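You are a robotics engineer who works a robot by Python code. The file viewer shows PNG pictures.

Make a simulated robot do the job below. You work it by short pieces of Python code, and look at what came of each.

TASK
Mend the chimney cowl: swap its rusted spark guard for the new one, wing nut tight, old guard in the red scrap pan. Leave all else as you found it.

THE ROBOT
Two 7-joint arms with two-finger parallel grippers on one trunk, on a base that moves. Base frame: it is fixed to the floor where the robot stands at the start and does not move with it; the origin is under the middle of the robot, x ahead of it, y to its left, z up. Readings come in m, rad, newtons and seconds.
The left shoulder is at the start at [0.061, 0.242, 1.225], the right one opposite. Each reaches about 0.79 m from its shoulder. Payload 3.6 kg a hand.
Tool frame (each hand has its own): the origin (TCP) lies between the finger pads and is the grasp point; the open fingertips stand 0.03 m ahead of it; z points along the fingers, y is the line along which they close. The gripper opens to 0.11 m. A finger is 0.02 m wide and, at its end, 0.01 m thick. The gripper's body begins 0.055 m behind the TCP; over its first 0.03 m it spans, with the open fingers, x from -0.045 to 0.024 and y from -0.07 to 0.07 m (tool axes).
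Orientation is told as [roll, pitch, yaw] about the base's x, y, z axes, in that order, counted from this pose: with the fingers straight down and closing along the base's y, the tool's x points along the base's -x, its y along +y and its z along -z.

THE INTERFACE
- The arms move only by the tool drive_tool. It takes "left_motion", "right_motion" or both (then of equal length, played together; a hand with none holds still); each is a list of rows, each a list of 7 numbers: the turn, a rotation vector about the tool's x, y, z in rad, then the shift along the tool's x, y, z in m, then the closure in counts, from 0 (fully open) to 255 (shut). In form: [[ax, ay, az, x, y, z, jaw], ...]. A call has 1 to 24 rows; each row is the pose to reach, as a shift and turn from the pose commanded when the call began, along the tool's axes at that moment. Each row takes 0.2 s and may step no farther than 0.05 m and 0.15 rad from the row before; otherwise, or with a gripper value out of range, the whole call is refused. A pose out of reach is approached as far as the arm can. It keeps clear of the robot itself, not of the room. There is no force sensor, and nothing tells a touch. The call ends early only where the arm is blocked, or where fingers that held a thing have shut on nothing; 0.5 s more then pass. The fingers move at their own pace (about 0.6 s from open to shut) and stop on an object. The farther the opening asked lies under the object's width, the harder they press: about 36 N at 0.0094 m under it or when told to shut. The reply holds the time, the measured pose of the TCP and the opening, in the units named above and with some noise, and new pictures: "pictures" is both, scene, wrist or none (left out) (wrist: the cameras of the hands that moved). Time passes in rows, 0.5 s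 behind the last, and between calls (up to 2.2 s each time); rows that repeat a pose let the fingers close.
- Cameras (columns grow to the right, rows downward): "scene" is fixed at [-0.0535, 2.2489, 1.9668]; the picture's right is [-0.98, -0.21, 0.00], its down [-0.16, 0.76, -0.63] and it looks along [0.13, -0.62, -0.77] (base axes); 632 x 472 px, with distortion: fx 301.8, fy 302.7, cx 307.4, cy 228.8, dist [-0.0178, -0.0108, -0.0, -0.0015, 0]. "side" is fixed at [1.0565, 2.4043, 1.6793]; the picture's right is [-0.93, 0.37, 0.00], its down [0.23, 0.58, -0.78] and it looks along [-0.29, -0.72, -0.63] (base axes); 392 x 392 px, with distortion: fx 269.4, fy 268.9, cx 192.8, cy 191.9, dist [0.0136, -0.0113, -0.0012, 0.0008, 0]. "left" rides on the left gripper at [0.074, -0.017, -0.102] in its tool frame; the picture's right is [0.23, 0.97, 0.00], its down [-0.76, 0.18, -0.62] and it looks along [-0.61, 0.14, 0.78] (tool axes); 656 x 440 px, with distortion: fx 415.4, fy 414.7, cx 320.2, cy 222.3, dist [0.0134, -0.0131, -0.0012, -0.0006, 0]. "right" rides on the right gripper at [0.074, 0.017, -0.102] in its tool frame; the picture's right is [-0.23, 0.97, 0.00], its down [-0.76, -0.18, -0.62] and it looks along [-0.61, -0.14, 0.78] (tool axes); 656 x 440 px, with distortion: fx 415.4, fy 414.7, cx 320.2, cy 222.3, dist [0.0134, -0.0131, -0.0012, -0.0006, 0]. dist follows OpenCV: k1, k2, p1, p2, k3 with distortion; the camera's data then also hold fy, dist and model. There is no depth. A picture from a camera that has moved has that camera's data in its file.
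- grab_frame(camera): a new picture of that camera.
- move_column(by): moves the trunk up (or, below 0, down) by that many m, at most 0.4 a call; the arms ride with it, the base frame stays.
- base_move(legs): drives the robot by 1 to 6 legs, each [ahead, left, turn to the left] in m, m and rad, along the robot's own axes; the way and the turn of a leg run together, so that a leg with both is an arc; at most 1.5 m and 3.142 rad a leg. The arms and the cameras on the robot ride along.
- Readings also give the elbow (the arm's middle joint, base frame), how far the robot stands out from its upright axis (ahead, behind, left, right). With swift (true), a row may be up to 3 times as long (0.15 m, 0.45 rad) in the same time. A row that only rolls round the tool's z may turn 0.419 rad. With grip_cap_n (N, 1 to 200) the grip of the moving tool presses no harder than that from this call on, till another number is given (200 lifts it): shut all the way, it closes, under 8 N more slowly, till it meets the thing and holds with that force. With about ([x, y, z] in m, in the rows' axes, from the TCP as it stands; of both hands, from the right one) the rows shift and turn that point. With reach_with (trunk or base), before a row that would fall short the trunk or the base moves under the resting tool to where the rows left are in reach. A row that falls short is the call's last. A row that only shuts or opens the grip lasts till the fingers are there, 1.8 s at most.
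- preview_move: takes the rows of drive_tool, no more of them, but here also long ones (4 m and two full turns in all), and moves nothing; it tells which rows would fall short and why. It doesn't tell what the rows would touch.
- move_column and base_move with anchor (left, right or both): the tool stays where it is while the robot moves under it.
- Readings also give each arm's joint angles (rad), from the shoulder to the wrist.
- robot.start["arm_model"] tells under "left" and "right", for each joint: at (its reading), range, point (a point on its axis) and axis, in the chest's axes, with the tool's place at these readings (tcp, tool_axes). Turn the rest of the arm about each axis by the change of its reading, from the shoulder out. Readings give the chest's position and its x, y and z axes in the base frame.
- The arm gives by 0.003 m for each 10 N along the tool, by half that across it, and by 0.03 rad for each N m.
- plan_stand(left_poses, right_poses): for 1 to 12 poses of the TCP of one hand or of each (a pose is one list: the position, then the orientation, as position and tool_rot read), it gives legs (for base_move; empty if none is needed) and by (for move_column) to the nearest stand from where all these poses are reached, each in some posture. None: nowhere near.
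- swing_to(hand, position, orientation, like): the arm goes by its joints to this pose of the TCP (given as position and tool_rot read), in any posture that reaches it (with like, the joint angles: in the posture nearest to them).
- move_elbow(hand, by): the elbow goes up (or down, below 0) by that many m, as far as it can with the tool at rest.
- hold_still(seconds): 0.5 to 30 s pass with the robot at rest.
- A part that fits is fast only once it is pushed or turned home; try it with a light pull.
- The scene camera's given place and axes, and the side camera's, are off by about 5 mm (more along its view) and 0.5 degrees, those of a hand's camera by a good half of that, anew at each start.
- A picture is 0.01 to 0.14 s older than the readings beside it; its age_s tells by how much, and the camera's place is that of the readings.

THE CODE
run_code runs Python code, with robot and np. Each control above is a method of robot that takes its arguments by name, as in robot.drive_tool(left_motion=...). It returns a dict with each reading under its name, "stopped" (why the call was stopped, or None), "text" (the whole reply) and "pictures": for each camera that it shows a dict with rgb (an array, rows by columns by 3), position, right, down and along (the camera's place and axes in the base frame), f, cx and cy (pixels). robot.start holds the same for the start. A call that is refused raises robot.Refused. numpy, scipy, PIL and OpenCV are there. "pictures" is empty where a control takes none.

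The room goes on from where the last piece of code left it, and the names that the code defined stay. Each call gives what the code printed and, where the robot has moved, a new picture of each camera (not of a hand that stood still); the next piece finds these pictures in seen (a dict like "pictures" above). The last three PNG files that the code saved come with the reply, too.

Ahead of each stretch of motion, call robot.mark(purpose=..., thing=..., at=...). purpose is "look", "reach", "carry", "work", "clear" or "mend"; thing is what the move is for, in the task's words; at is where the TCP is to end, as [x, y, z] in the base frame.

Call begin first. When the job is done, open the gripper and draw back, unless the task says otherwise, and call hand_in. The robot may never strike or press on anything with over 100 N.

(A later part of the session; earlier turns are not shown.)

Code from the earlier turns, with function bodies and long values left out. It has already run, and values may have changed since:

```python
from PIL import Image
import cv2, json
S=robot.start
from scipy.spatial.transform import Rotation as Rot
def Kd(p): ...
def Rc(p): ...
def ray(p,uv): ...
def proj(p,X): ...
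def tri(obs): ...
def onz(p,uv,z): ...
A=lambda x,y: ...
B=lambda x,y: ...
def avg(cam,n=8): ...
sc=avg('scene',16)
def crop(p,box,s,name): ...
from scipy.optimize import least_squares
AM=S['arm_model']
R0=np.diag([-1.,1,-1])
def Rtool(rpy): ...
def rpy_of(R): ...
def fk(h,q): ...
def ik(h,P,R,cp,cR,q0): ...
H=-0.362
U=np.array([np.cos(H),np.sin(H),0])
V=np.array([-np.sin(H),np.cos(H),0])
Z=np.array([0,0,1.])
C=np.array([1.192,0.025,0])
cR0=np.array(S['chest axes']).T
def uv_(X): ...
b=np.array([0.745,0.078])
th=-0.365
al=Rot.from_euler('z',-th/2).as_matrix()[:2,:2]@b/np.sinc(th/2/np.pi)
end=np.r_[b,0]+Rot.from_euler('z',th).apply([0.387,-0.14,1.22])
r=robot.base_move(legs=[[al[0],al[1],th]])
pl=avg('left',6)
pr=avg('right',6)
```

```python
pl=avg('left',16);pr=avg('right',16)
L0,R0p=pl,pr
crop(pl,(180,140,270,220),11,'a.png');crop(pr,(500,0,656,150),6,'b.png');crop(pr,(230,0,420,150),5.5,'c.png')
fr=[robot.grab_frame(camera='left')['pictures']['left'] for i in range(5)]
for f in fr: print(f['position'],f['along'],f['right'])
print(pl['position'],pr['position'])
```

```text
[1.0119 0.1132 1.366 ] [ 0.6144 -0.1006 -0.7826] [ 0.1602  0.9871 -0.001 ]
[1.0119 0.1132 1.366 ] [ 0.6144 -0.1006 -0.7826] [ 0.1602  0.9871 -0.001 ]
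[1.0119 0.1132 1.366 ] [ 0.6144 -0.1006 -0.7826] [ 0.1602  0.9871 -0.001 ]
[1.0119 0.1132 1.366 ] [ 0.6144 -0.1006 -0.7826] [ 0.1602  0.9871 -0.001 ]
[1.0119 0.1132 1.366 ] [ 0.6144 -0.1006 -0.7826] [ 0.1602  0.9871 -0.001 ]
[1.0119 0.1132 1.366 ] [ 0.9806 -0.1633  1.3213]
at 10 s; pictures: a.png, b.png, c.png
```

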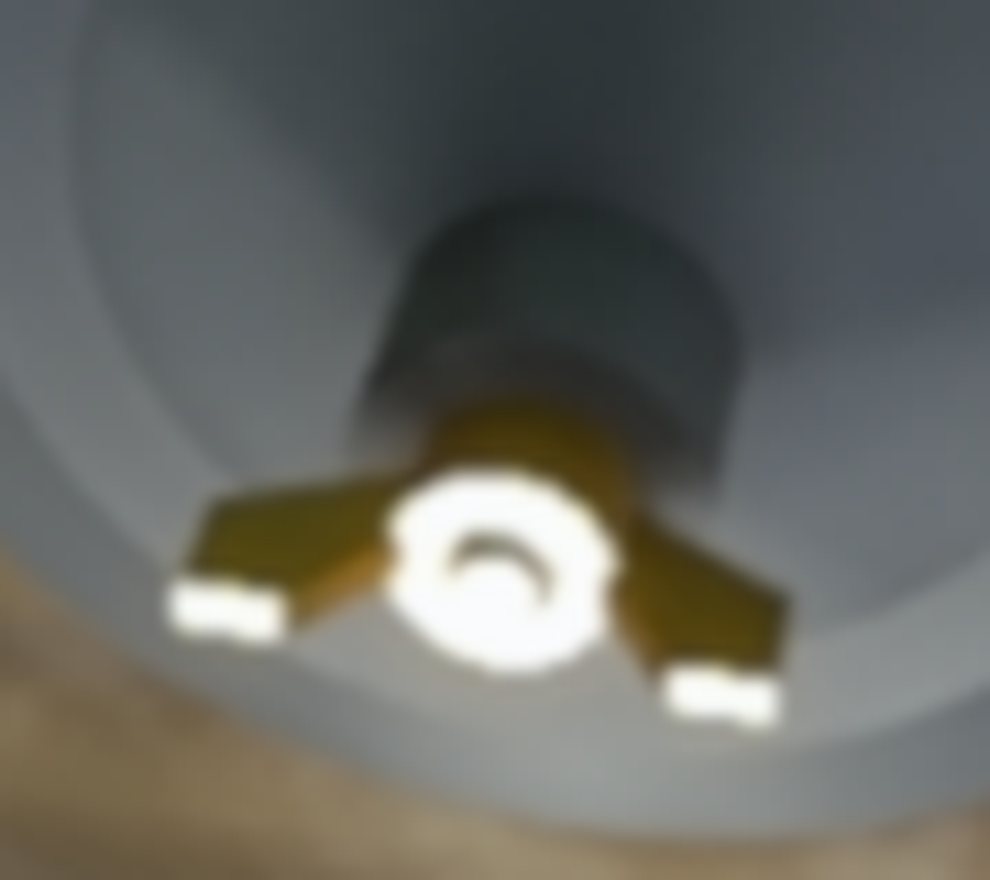

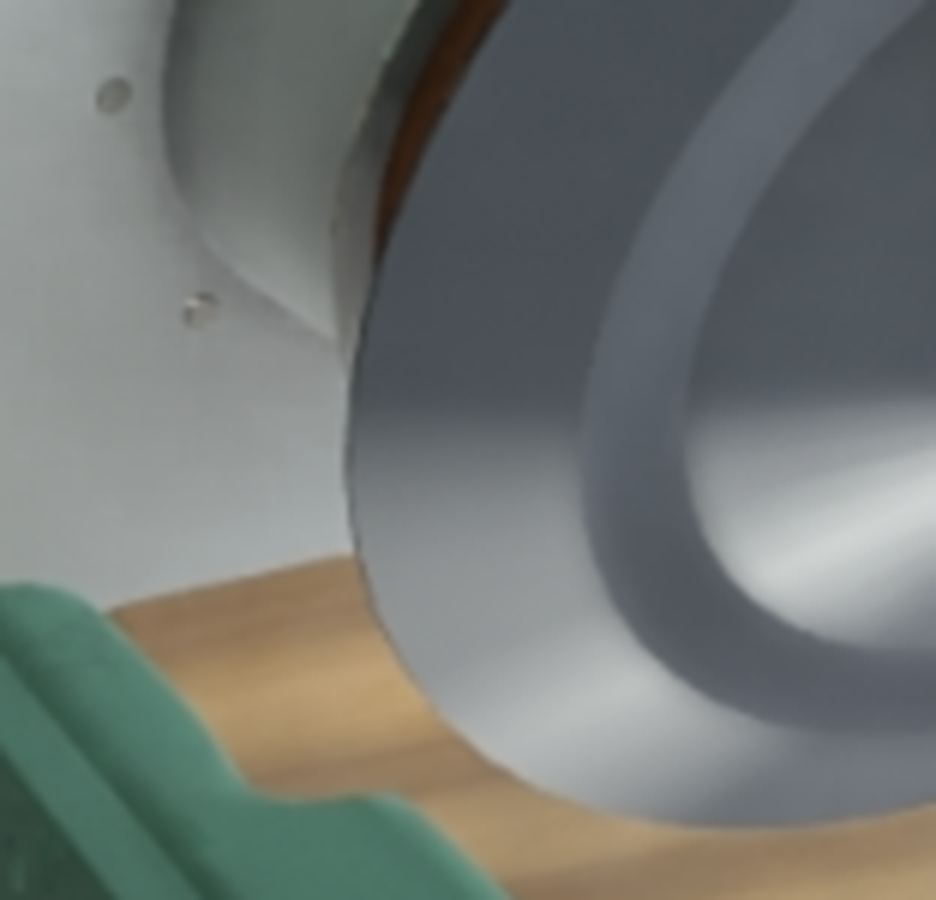

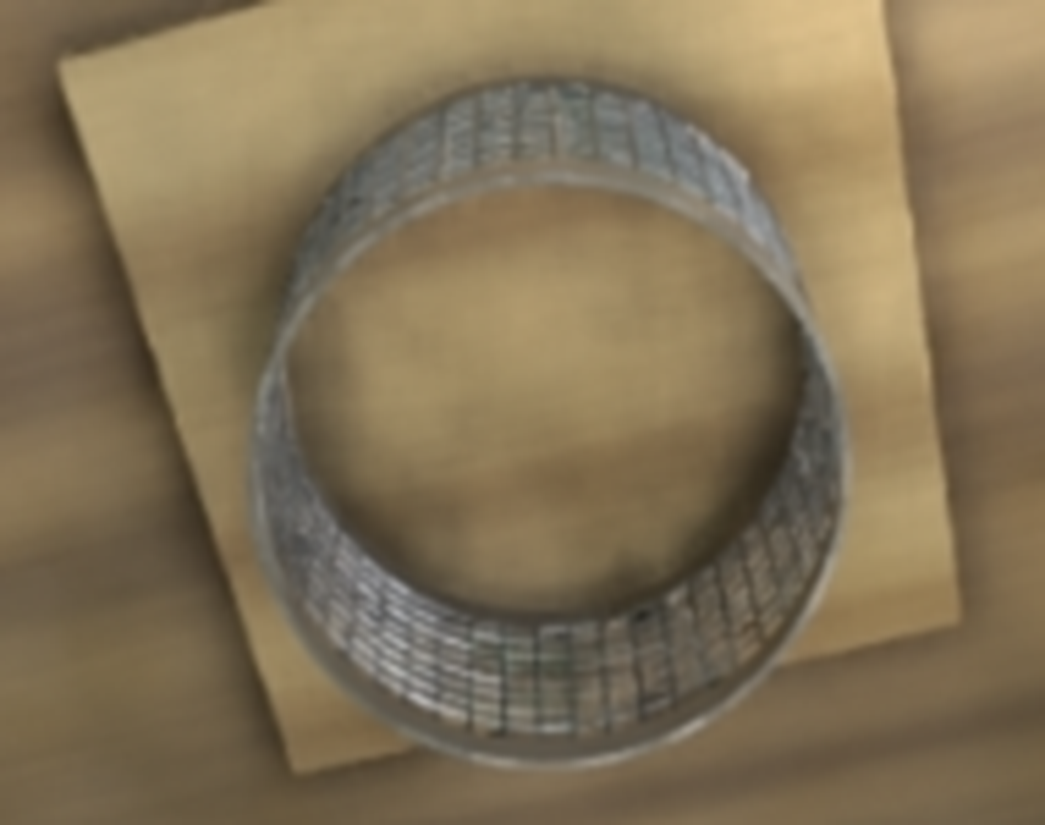

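```python
crop(pl,(150,0,360,225),4.5,'a.png');crop(pl,(0,0,120,135),7,'b.png')
def cv(box,s): return lambda x,y:(box[0]+(x+.5)/s-.5,box[1]+(y+.5)/s-.5)
```

```text
at 10 s; pictures: a.png, b.png
```

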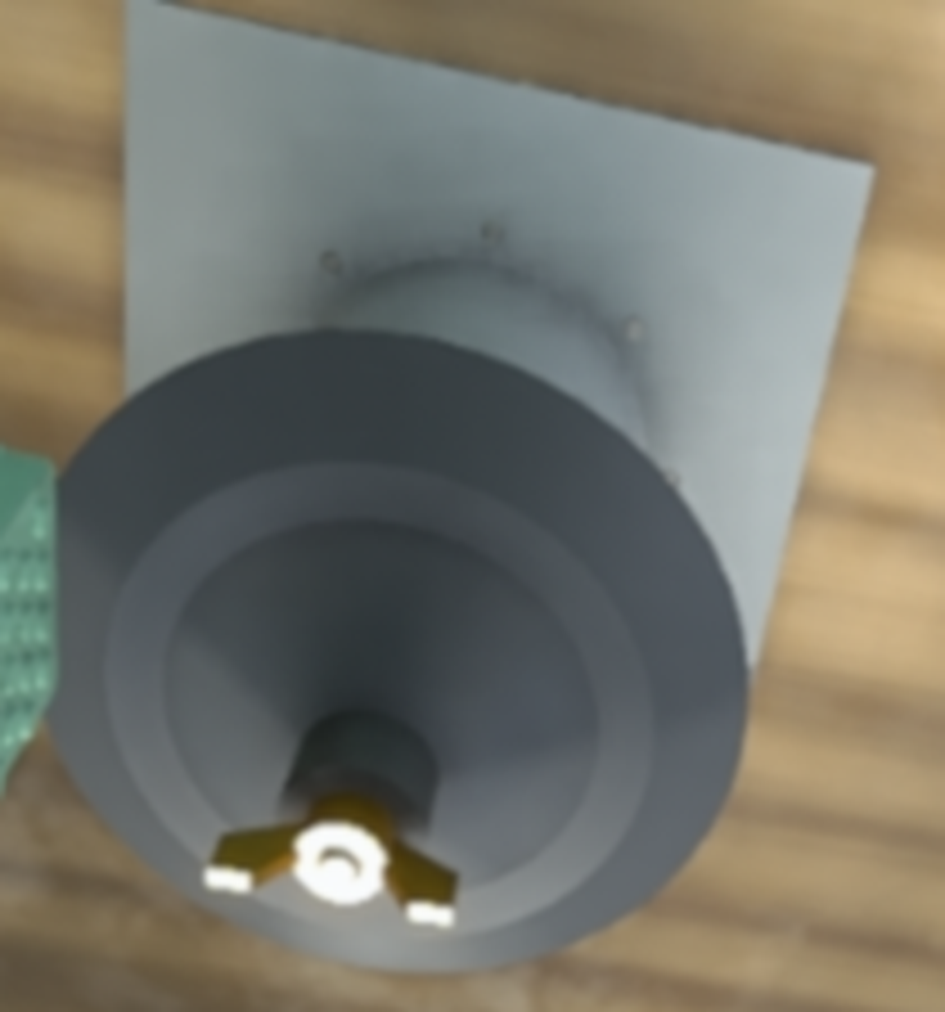

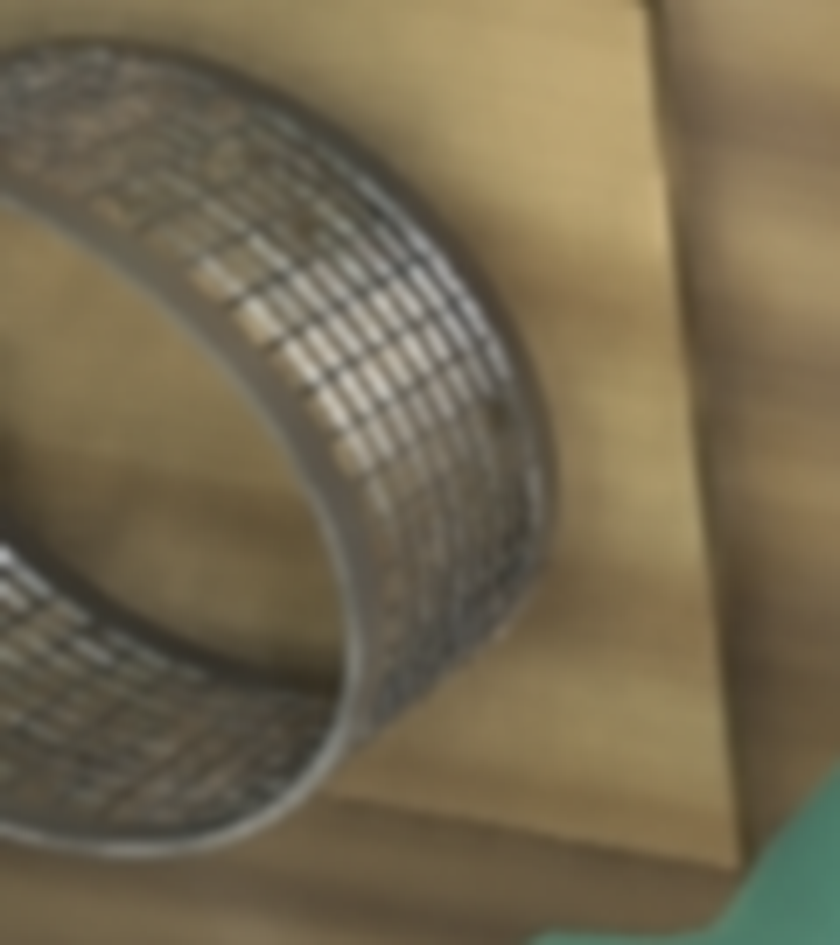

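```python
def fitc(obs,x0,fix={}):
    x0=np.array(x0,float)
    for k,v in fix.items(): x0[k]=v
    free=[i for i in range(4) if i not in fix]
    rays=[ray(p,uv) for p,l in obs for uv in l]
    def f(y):
        x=x0.copy();x[free]=y
        return [np.linalg.norm((o+v*(x[2]-o[2])/v[2])[:2]-x[:2])-x[3] for o,v in rays]
    s=least_squares(f,x0[free]);x=x0.copy();x[free]=s.x;return x,round(float(np.std(s.fun))*1000,2)
a=cv((150,0),4.5);b_=cv((500,0),6);c_=cv((230,0),5.5);d_=cv((0,0),7);n_=cv((180,140),11)
M=lambda f,l:[f(*p) for p in l]
print('rim',fitc([(pl,M(a,[(60,478),(128,398),(230,346),(350,328),(500,358),(640,445),(720,565),(749,690),(720,815),(640,908),(540,959),(430,973),(280,940),(150,862),(70,765)])),(pr,M(b_,[(508,5),(420,165),(370,295),(346,460),(360,570),(435,712),(550,792),(730,828),(900,812)]))],[1.19,.02,1.0,.07]))
print('step outer',fitc([(pl,M(a,[(106,660),(150,540),(240,480),(350,461),(500,497),(610,595),(653,730),(620,840),(540,908),(150,805)])),(pr,M(b_,[(790,5),(680,145),(605,320),(581,460),(610,595),(700,695),(850,733)]))],[1.19,.02,1.0,.07]))
print('step inner',fitc([(pl,M(a,[(165,670),(210,575),(350,518),(480,548),(570,630),(598,725),(565,825),(490,880),(200,785)])),(pr,M(b_,[(920,5),(800,130),(715,290),(686,430),(710,545),(780,620),(890,652)]))],[1.19,.02,1.0,.07]))
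gt=fitc([(pl,M(d_,[(5,200),(130,272),(240,378),(320,505),(354,650),(325,765),(240,830),(140,850),(10,830)])),(pr,M(c_,[(540,178),(410,212),(310,305),(258,450),(285,600),(380,712),(540,765),(700,722),(805,610),(843,470),(805,320),(690,215)]))],[1.09,-.2,.93,.05]);print('guard top',gt)
print('guard bottom',fitc([(pl,M(d_,[(90,38),(250,80),(400,190),(510,335),(557,480)])),(pr,M(c_,[(540,76),(420,108),(325,195),(670,105),(760,185),(540,612),(400,570),(320,480),(690,570),(775,470)]))],[1.09,-.2,.88,.05]))
print('card corner',tri([(pl,d_(740,868)),(pr,c_(961,621))]))
for nm,p in [('hubtop',(503,570)),('stud',(497,592)),('wingL',(170,604)),('wingR',(780,706)),('wingLi',(287,621)),('wingRi',(665,688))]:
    print(nm,[onz(pl,n_(*p),z) for z in (1.07,1.08,1.09)])
print('plate',onz(pl,a(875,167),.87),onz(pl,a(127,-5),.87))
print('pan',[uv_(onz(pl,p,.892)) for p in [(443,83),(569,98),(413,195),(518,203)]])
print('slab',[uv_(onz(pl,p,.87)) for p in [(302,243),(406,256),(241,264),(110,249)]])
```

```text
rim (array([ 1.2006, -0.0019,  0.9969,  0.0794]), 0.4)
step outer (array([ 1.2   , -0.0019,  1.0118,  0.0585]), 0.29)
step inner (array([ 1.2006, -0.0018,  1.0108,  0.0464]), 0.46)
guard top (array([ 1.1061, -0.2418,  0.9319,  0.0512]), 0.4)
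guard bottom (array([ 1.1047, -0.2404,  0.8677,  0.0511]), 0.4)
card corner (array([ 1.2006, -0.2001,  0.8635]), [array([0., 0.]), array([-0., -0.])])
hubtop [array([1.1977, 0.0001, 1.07  ]), array([1.1915, 0.004 , 1.08  ]), array([1.1852, 0.0078, 1.09  ])]
stud [array([ 1.1997, -0.001 ,  1.07  ]), array([1.1933, 0.0029, 1.08  ]), array([1.187 , 0.0068, 1.09  ])]
wingL [array([ 1.1967, -0.0266,  1.07  ]), array([ 1.1905, -0.0219,  1.08  ]), array([ 1.1842, -0.0172,  1.09  ])]
wingR [array([1.2139, 0.018 , 1.07  ]), array([1.2071, 0.0212, 1.08  ]), array([1.2002, 0.0244, 1.09  ])]
wingLi [array([ 1.1997, -0.0181,  1.07  ]), array([ 1.1934, -0.0137,  1.08  ]), array([ 1.187 , -0.0092,  1.09  ])]
wingRi [array([1.2107, 0.0094, 1.07  ]), array([1.204 , 0.0129, 1.08  ]), array([1.1973, 0.0165, 1.09  ])]
plate [1.1425 0.1187 0.87  ] [ 1.0764 -0.0512  0.87  ]
pan [array([-0.0588,  0.1908,  0.892 ]), array([-0.0714,  0.3425,  0.892 ]), array([0.0968, 0.2098, 0.892 ]), array([0.0805, 0.3586, 0.892 ])]
slab [array([0.2341, 0.0771, 0.87  ]), array([0.2279, 0.2481, 0.87  ]), array([ 0.3001, -0.0139,  0.87  ]), array([ 0.3087, -0.2223,  0.87  ])]
at 10 s; pictures: none, as the robot has not moved
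```

```python
C=np.array([1.2005,-0.002,0])
def pose(r,h): return np.array(r[h+'_position'],float),Rtool(r[h+'_tool_rot'])
def intool(p,r,h):
    P,R=pose(r,h);q=dict(p);q['position']=R.T@(p['position']-P)
    for k in ['right','down','along']: q[k]=R.T@p[k]
    return q
for h,p in [('left',pl),('right',pr)]:
    for pp,rr in [(p,r),(S['pictures'][h],S)]:
        q=intool(pp,rr,h);print(h,q['position'],q['right'],q['down'],q['along'])
def over(p,box,s,name,pts=[],col=(255,0,0),rad=2):
    im=Image.fromarray(p['rgb']).crop(box);im=np.array(im.resize((int(im.width*s),int(im.height*s)),Image.LANCZOS))
    if len(pts):
        for u,v in proj(p,pts):
            if abs(u)<5000 and abs(v)<5000: cv2.circle(im,(int(round((u-box[0]+.5)*s-.5)),int(round((v-box[1]+.5)*s-.5))),rad,col,-1)
    if name: Image.fromarray(im).save(name)
    return im
fp=[[x,y,z] for x in(-.01,0,.01) for y in (-.055,.055) for z in (.03,.02,.01,0,-.01,-.02)]
q=intool(pr,r,'right');Image.fromarray(np.hstack([over(q,(80,150,220,330),5,None,fp),over(q,(460,85,600,265),5,None,fp)])).save('a.png')
q=intool(pl,r,'left');Image.fromarray(np.hstack([over(q,(50,85,190,265),5,None,fp),over(q,(430,150,570,330),5,None,fp)])).save('b.png')
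```

```text
left [ 0.0713 -0.0174 -0.1015] [ 0.2261  0.9741 -0.0005] [-0.7609  0.1764 -0.6244] [-0.6082  0.1415  0.7811]
left [ 0.071  -0.0176 -0.1035] [ 0.2291  0.9734 -0.001 ] [-0.7616  0.1786 -0.623 ] [-0.6063  0.1436  0.7822]
right [ 0.0727  0.0165 -0.1019] [-0.2267  0.9739 -0.0012] [-0.7614 -0.1781 -0.6233] [-0.6074 -0.1404  0.7819]
right [ 0.0728  0.0173 -0.1011] [-0.2244  0.9745  0.001 ] [-0.7617 -0.1748 -0.6239] [-0.6079 -0.1407  0.7815]
at 10 s; pictures: a.png, b.png
```

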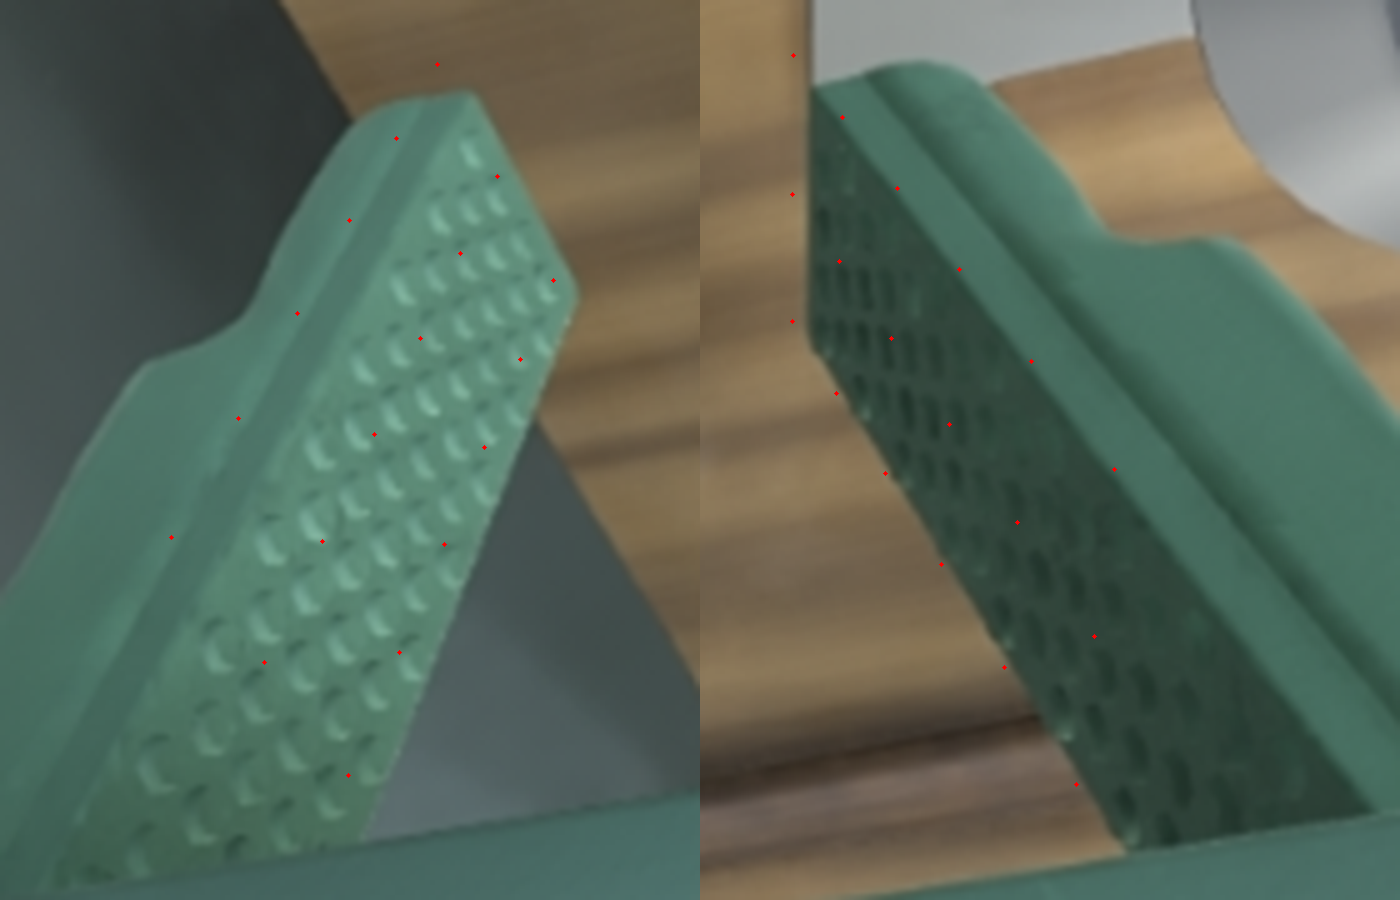

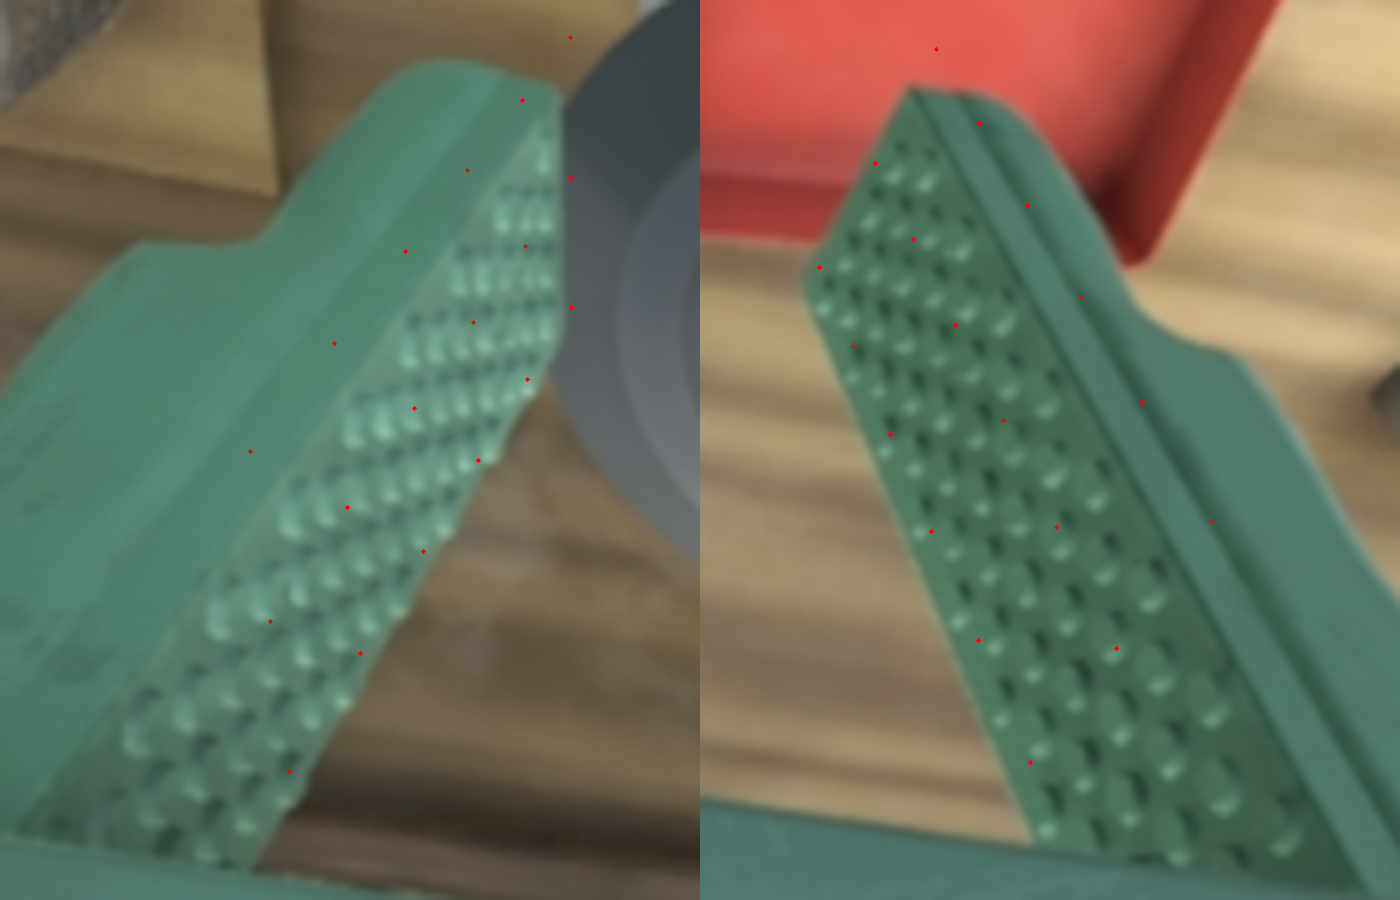

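```python
CT={}
for h,p,obs in [('right',pr,[cv((80,150),5)(472,90),cv((80,150),5)(580,296),cv((460,85),5)(112,88),cv((460,85),5)(108,338)]),('left',pl,[cv((50,85),5)(561,90),cv((50,85),5)(564,337),cv((430,150),5)(210,85),cv((430,150),5)(101,285)])]:
    qs=[intool(p,r,h),intool(S['pictures'][h],S,h)];q=dict(qs[0])
    for k in ['position','right','down','along']: q[k]=np.mean([x[k] for x in qs],0)
    def f(x):
        qq=dict(q);qq['position']=x[:3];w=x[3]
        return (proj(qq,[[w,-.055,.03],[-w,-.055,.03],[w,.055,.03],[-w,.055,.03]])-np.array(obs)).ravel()
    s=least_squares(f,np.r_[q['position'],.009],x_scale=.001);print(h,q['position'],s.x,s.fun.round(1))
    q['position']=s.x[:3];CT[h]=q
CMD={h:[np.array(r[h+'_position'],float),Rtool([0,0,-0.389]),0] for h in ['left','right']}
def jaw(w): return float(np.clip(255*(1-w/0.11),0,255))
def yawof(R): return rpy_of(R)[2]
def rows_of(h,poses):
    P0,Rb,_=CMD[h];out=[];prev=np.zeros(3)
    for P,R,j in poses:
        rv=Rot.from_matrix(Rb.T@R).as_rotvec();n=np.linalg.norm(rv)
        if n>1e-6:
            c=[rv,rv*(1-2*np.pi/n)];rv=min(c,key=lambda v:np.linalg.norm(v-prev))
        prev=rv;out.append([*map(float,rv),*map(float,Rb.T@(np.array(P)-P0)),float(j)])
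    return out
from scipy.ndimage import gaussian_filter1d
def prof(n,ramp=2.5):
    t=np.arange(n)+.5;v=np.minimum(1,np.minimum(t,n-t)/ramp+.05);return np.cumsum(v)/v.sum()
def path(h,wps,dyaw=0,j=None,n=10,ramp=2.5,smooth=0.015,yspan=(0,1),jspan=(0,1)):
    P0,Rb,j0=CMD[h];j=j0 if j is None else j
    W=np.array([P0]+[np.array(w,float) for w in wps]);L=np.r_[0,np.cumsum(np.linalg.norm(np.diff(W,axis=0),axis=1)+1e-9)]
    ss=np.linspace(0,L[-1],401);D=np.array([np.interp(ss,L,W[:,k]) for k in range(3)]).T
    if len(wps)>1 and smooth>0:
        E=np.vstack([2*D[0]-D[:0:-1],D,2*D[-1]-D[-2::-1]]);D=gaussian_filter1d(E,smooth/(L[-1]/400),axis=0)[400:801]
    out=[]
    for s in prof(n,ramp):
        P=np.array([np.interp(s*400,np.arange(401),D[:,k]) for k in range(3)])
        a=np.clip((s-yspan[0])/(yspan[1]-yspan[0]),0,1);bb=np.clip((s-jspan[0])/(jspan[1]-jspan[0]),0,1)
        out.append((P,Rot.from_euler('z',dyaw*a).as_matrix()@Rb,j0+(j-j0)*bb))
    return out
LOG=[]
def show(r,hs=('left','right')):
    print('t',r['time'],'stopped',r['stopped'])
    for h in hs: print(h,np.array(r[h+'_position']),r[h+'_tool_rot'],'w',r[h+'_gripper_width'],'q',r[h+'_joint angles'],'err mm',((np.array(r[h+'_position'])-CMD[h][0])*1000).round(1),'rot err',Rot.from_matrix(Rtool(r[h+'_tool_rot'])@CMD[h][1].T).as_rotvec().round(3))
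def go(left=None,right=None,**kw):
    global r
    a={}
    for h,p in [('left',left),('right',right)]:
        if p: a[h+'_motion']=rows_of(h,p)
    r=robot.drive_tool(**a,**kw)
    for h,p in [('left',left),('right',right)]:
        if p: CMD[h]=[np.array(p[-1][0]),p[-1][1],p[-1][2]]
    LOG.append((r,{h:list(CMD[h]) for h in CMD}))
    show(r,[h for h,p in [('left',left),('right',right)] if p])
    if r['stopped']: print(r['text'])
    return r
def prev(left=None,right=None):
    a={h+'_motion':rows_of(h,p) for h,p in [('left',left),('right',right)] if p}
    print(robot.preview_move(**a)['text'])
YN=-0.367
pR=path('right',[C+Z*1.135],dyaw=YN-np.pi+0.389,j=jaw(.072),n=24,ramp=2.5)
pL=path('left',[C-U*0.12+V*0.20+Z*1.25],n=10);pL+= [pL[-1]]*14
prev(pL,pR)
```

```text
right [ 0.0727  0.0169 -0.1015] [ 0.0751  0.0153 -0.1022  0.0096] [-0.  -0.3 -0.1 -0.5  0.   0.2  0.1  0.5]
left [ 0.0712 -0.0175 -0.1025] [ 0.074  -0.017  -0.1015  0.0094] [ 0.3 -0.9  0.  -0.8 -0.4  0.9 -0.   1. ]
every row is in reach
at 10 s; pictures: scene, side
```

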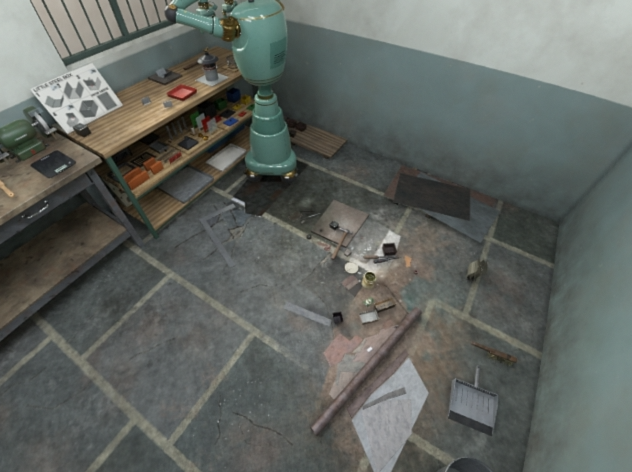

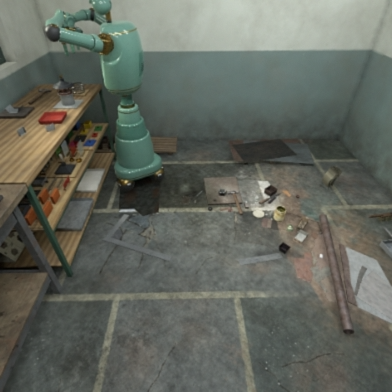

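```python
def camat(h,P,R,rgb):
    q=dict(CT[h]);q['position']=P+R@CT[h]['position']
    for k in ['right','down','along']: q[k]=R@CT[h][k]
    q['rgb']=rgb;return q
GIV={}
for h,p in [('right',R0p),('left',L0)]: GIV[h]=np.mean([intool(p,r,h)['position'],intool(S['pictures'][h],S,h)['position']],0)
def bestpose(h,p,rr):
    # mean of the TCP reading and of the pose that the camera's data imply
    P,R=pose(rr,h);R2=Rc(p).T@Rc(CT[h]);Rm=Rot.from_matrix([R,R2]).mean().as_matrix()
    return (P+p['position']-Rm@GIV[h])/2,Rm
def snap(h,n=10):
    p=avg(h,n);P,R=bestpose(h,p,r);q=camat(h,P,R,p['rgb']);q['P']=P;q['R']=R;q['cmd']=list(CMD[h]);return q
L0c=camat('left',*bestpose('left',L0,r),L0['rgb']);R0c=camat('right',*bestpose('right',R0p,r),R0p['rgb'])
rim=fitc([(L0c,M(a,[(60,478),(128,398),(230,346),(350,328),(500,358),(640,445),(720,565),(749,690),(720,815),(640,908),(540,959),(430,973),(280,940),(150,862),(70,765)])),(R0c,M(b_,[(508,5),(420,165),(370,295),(346,460),(360,570),(435,712),(550,792),(730,828),(900,812)]))],[1.19,.02,1.0,.07]);print(rim)
gt=fitc([(L0c,M(d_,[(5,200),(130,272),(240,378),(320,505),(354,650),(325,765),(240,830),(140,850),(10,830)])),(R0c,M(c_,[(540,178),(410,212),(310,305),(258,450),(285,600),(380,712),(540,765),(700,722),(805,610),(843,470),(805,320),(690,215)]))],[1.09,-.2,.93,.05]);print(gt)
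C=np.r_[rim[0][:2],0]
SC0=avg('scene',16);SD0=avg('side',16)
pR=path('right',[C+Z*1.13],dyaw=YN-np.pi+0.389,j=jaw(.072),n=24,ramp=2.5)
pL=path('left',[C-U*0.12+V*0.20+Z*1.25],n=10);pL+= [pL[-1]]*14
robot.mark(purpose='reach',thing='wing nut',at=(C+Z*1.08).tolist())
go(pL,pR)
R1=snap('right');crop(R1,(220,60,440,230),5,'a.png')
```

```text
(array([ 1.1994, -0.001 ,  0.9941,  0.0799]), 0.58)
(array([ 1.1046, -0.2433,  0.9276,  0.0517]), 0.36)
t 15.3 stopped None
left [1.158  0.2298 1.2508] [-0.002, 0.001, -0.389] w 0.11 q [2.15, 1.241, -1.67, 2.211, -1.993, 2.229, -2.934] err mm [-0.1  1.2  0.8] rot err [-0.001  0.002  0.   ]
right [ 1.2004 -0.0005  1.1288] [0.001, -0.005, 2.774] w 0.0721 q [1.66, -0.18, -1.573, 1.096, -2.162, 1.923, 0.63] err mm [ 1.   0.5 -1.2] rot err [ 0.001  0.005 -0.001]
at 15 s; pictures: scene, right, left, side, a.png
```

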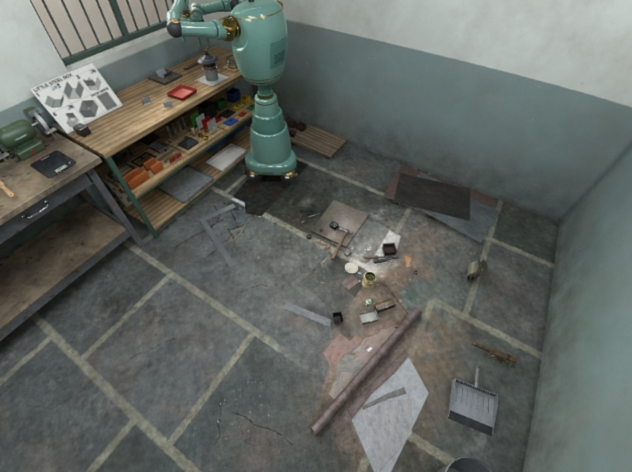

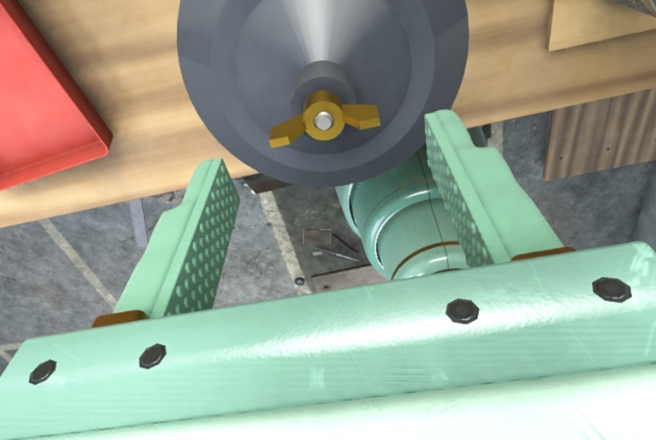

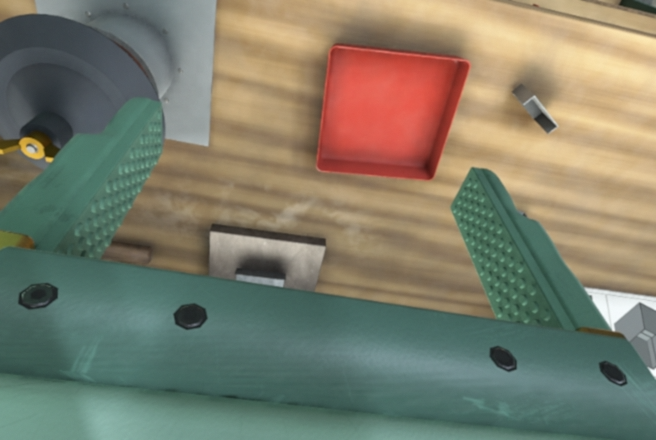

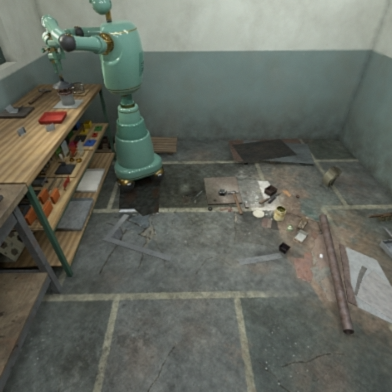

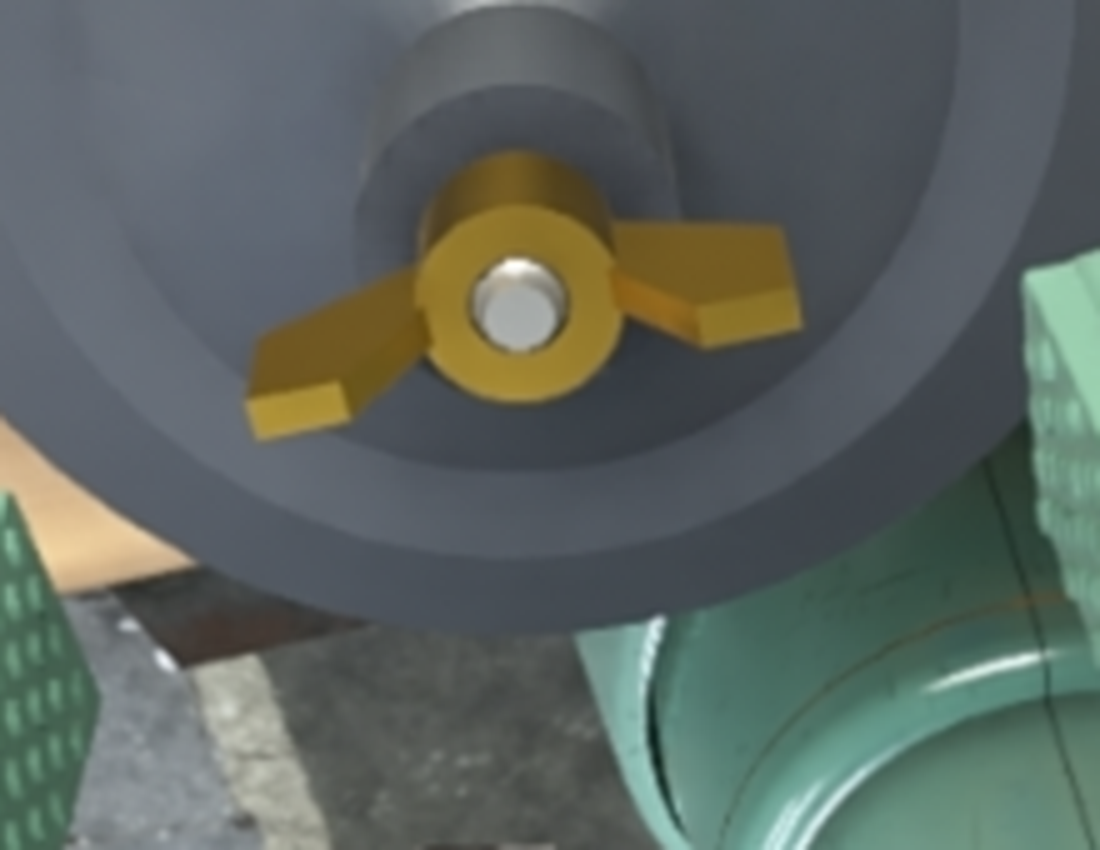

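```python
L1=snap('left');crop(L1,(0,100,100,180),10,'a.png')
e=cv((220,60),5)
print(R1['P'],rpy_of(R1['R']))
print('hub',tri([(R1,e(519,304)),(L0c,n_(503,570))]))
print('stud',tri([(R1,e(519,314)),(L0c,n_(497,592))]))
w1=tri([(R1,e(750,318)),(L0c,n_(228,612))]);w2=tri([(R1,e(299,410)),(L0c,n_(722,697))]);print(w1,w2,(w1[0]+w2[0])/2)
zt=(w1[0][2]+w2[0][2])/2
t1=onz(R1,e(799,308),zt);t2=onz(R1,e(252,420),zt);print(t1,t2,np.linalg.norm(t1-t2),np.arctan2(*(t2-t1)[[1,0]])-np.pi/2)
print('rim',fitc([(R1,[(180,2),(177,40),(186,90),e(2,417),e(100,497),e(197,565),e(365,622),e(580,630),e(750,590),e(900,525),(462,85),(468,40),(466,3)]),(L0c,M(a,[(60,478),(128,398),(230,346),(350,328),(500,358),(640,445),(720,565),(749,690),(720,815),(640,908),(540,959),(430,973),(280,940),(150,862),(70,765)])),(R0c,M(b_,[(508,5),(420,165),(370,295),(346,460),(360,570),(435,712),(550,792),(730,828),(900,812)]))],[1.19,.02,1.0,.07]))
for z in (1.05,1.055): print('boss top',fitc([(R1,M(e,[(357,230),(375,165),(440,105),(520,84),(600,104),(660,160),(680,215)]))],[1.2,0,1.05,.015],{2:z}))
for z in (1.03,1.035): print('boss bot',fitc([(R1,M(e,[(385,85),(440,27),(520,5),(590,22),(640,68)]))],[1.2,0,1.05,.015],{2:z}))
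```

```text
[ 1.2001 -0.0006  1.1291] [ 0.0009 -0.0031  2.774 ]
hub (array([1.1992, 0.    , 1.0635]), [array([ 1.2, -0. ]), array([0.6, 0.2])])
stud (array([ 1.1995, -0.0001,  1.0661]), [array([ 1.1, -0. ]), array([0.5, 0.2])])
(array([ 1.1923, -0.0176,  1.0751]), [array([ 1.2, -0. ]), array([0.6, 0.1])]) (array([1.2062, 0.0176, 1.0751]), [array([ 1., -0.]), array([0.4, 0.2])]) [ 1.1993 -0.      1.0751]
[ 1.1911 -0.0209  1.0751] [1.2079 0.0218 1.0751] 0.04587788081126346 -0.3754791218832265
rim (array([ 1.1991, -0.0004,  0.9949,  0.0801]), 0.74)
boss top (array([1.1988, 0.0008, 1.05  , 0.0149]), 0.06)
boss top (array([ 1.2007, -0.0004,  1.055 ,  0.0145]), 0.05)
boss bot (array([1.1994, 0.0004, 1.03  , 0.0147]), 0.04)
boss bot (array([ 1.201 , -0.0007,  1.035 ,  0.0143]), 0.04)
at 15 s; pictures: a.png
```

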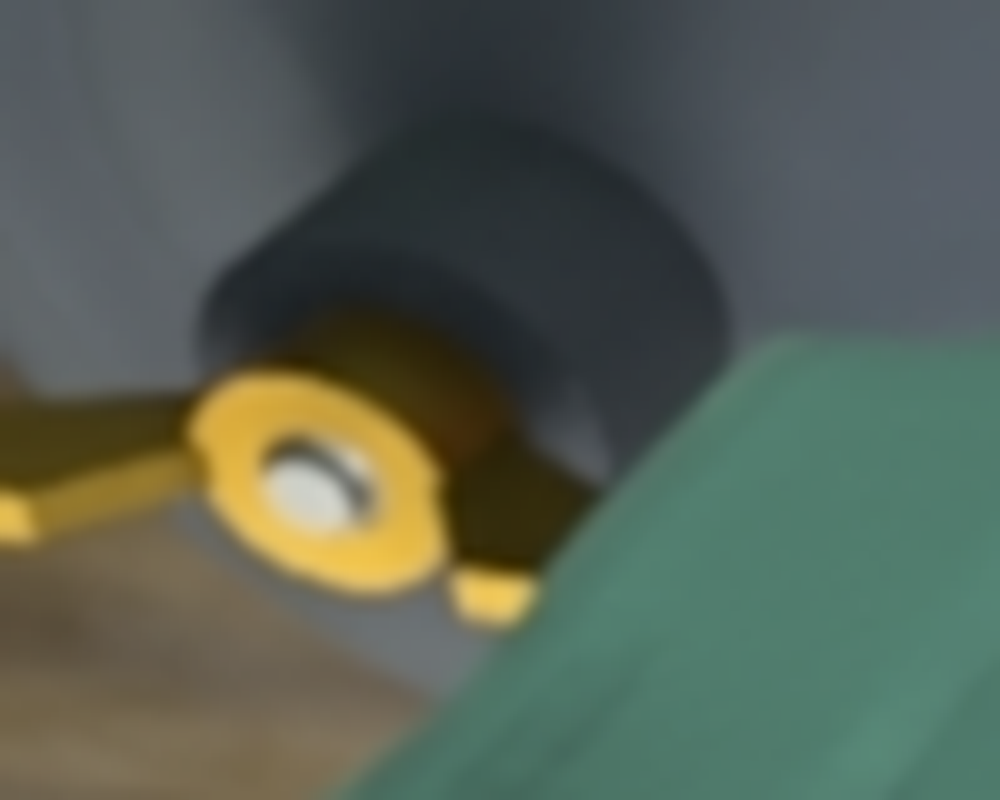

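```python
C=np.array([1.1993,0.0003,0])
CMD['right'][0]=CMD['right'][0]+np.array([.0005,.0003,-.0006])
p=path('right',[C+Z*1.078],dyaw=-0.008,j=jaw(.058),n=5,ramp=2)
p+=[(p[-1][0],p[-1][1],jaw(.036))]
go(right=p)
R2=snap('right');L2=snap('left');crop(R2,(220,120,440,290),5,'a.png')
```

```text
t 17.1 stopped None
right [1.1996 0.0003 1.079 ] [0.001, -0.005, 2.769] w 0.0452 q [1.562, -0.187, -1.611, 1.084, -2.196, 1.838, 0.674] err mm [0.3 0.  1. ] rot err [0.001 0.005 0.002]
at 17 s; pictures: scene, right, side, a.png
```

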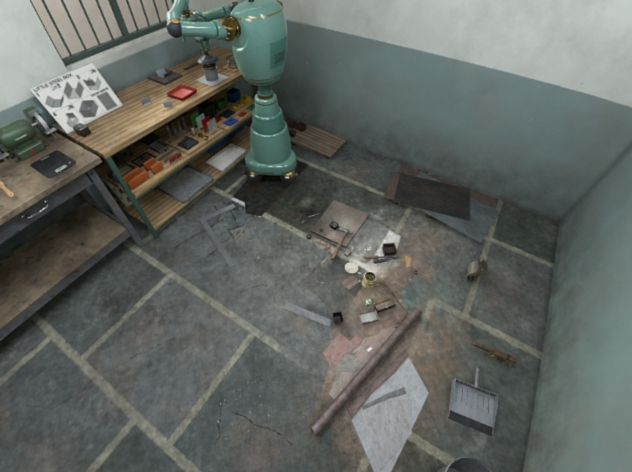

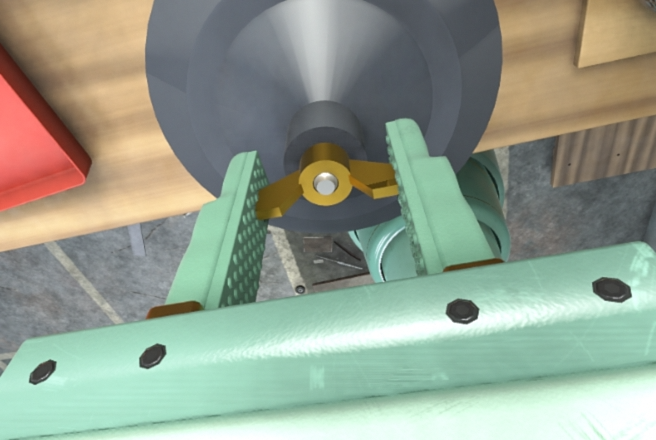

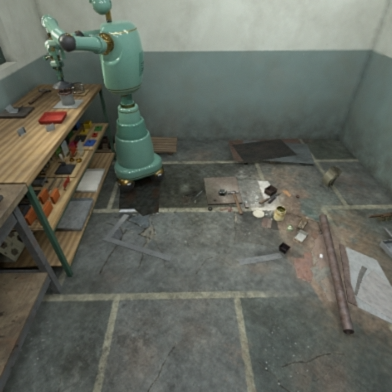

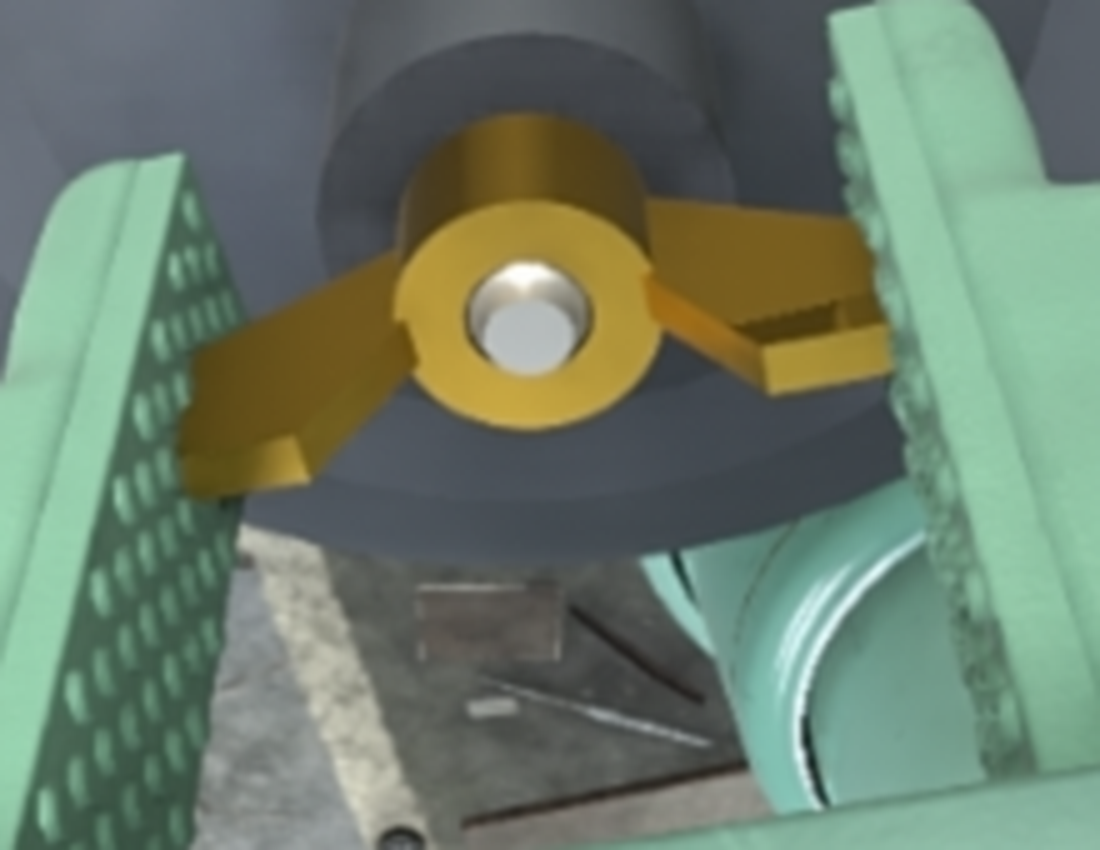

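```python
e2=cv((220,120),5)
print('hub',onz(R2,e2(529,314),1.0635),R2['P'])
robot.mark(purpose='work',thing='wing nut',at=(C+Z*1.08).tolist())
go(right=path('right',[CMD['right'][0]+Z*0.0002],dyaw=0.35,n=3,ramp=1.2))
R3=snap('right');L3=snap('left')
def side(ps,box,s,name): Image.fromarray(np.hstack([over(p,box,s,None) for p in ps])).save(name)
side([L2,L3],(0,0,230,190),3,'a.png');side([R2,R3],(250,110,400,240),5,'b.png')
```

```text
hub [1.1997 0.0001 1.0635] [ 1.1998 -0.0003  1.0791]
t 18.1 stopped None
right [1.1995 0.0001 1.079 ] [0.001, -0.001, 3.112] w 0.0452 q [1.585, -0.182, -1.63, 1.1, -2.164, 1.82, 0.353] err mm [ 0.2 -0.2  0.8] rot err [-0.001  0.001 -0.005]
at 18 s; pictures: scene, right, side, a.png, b.png
```

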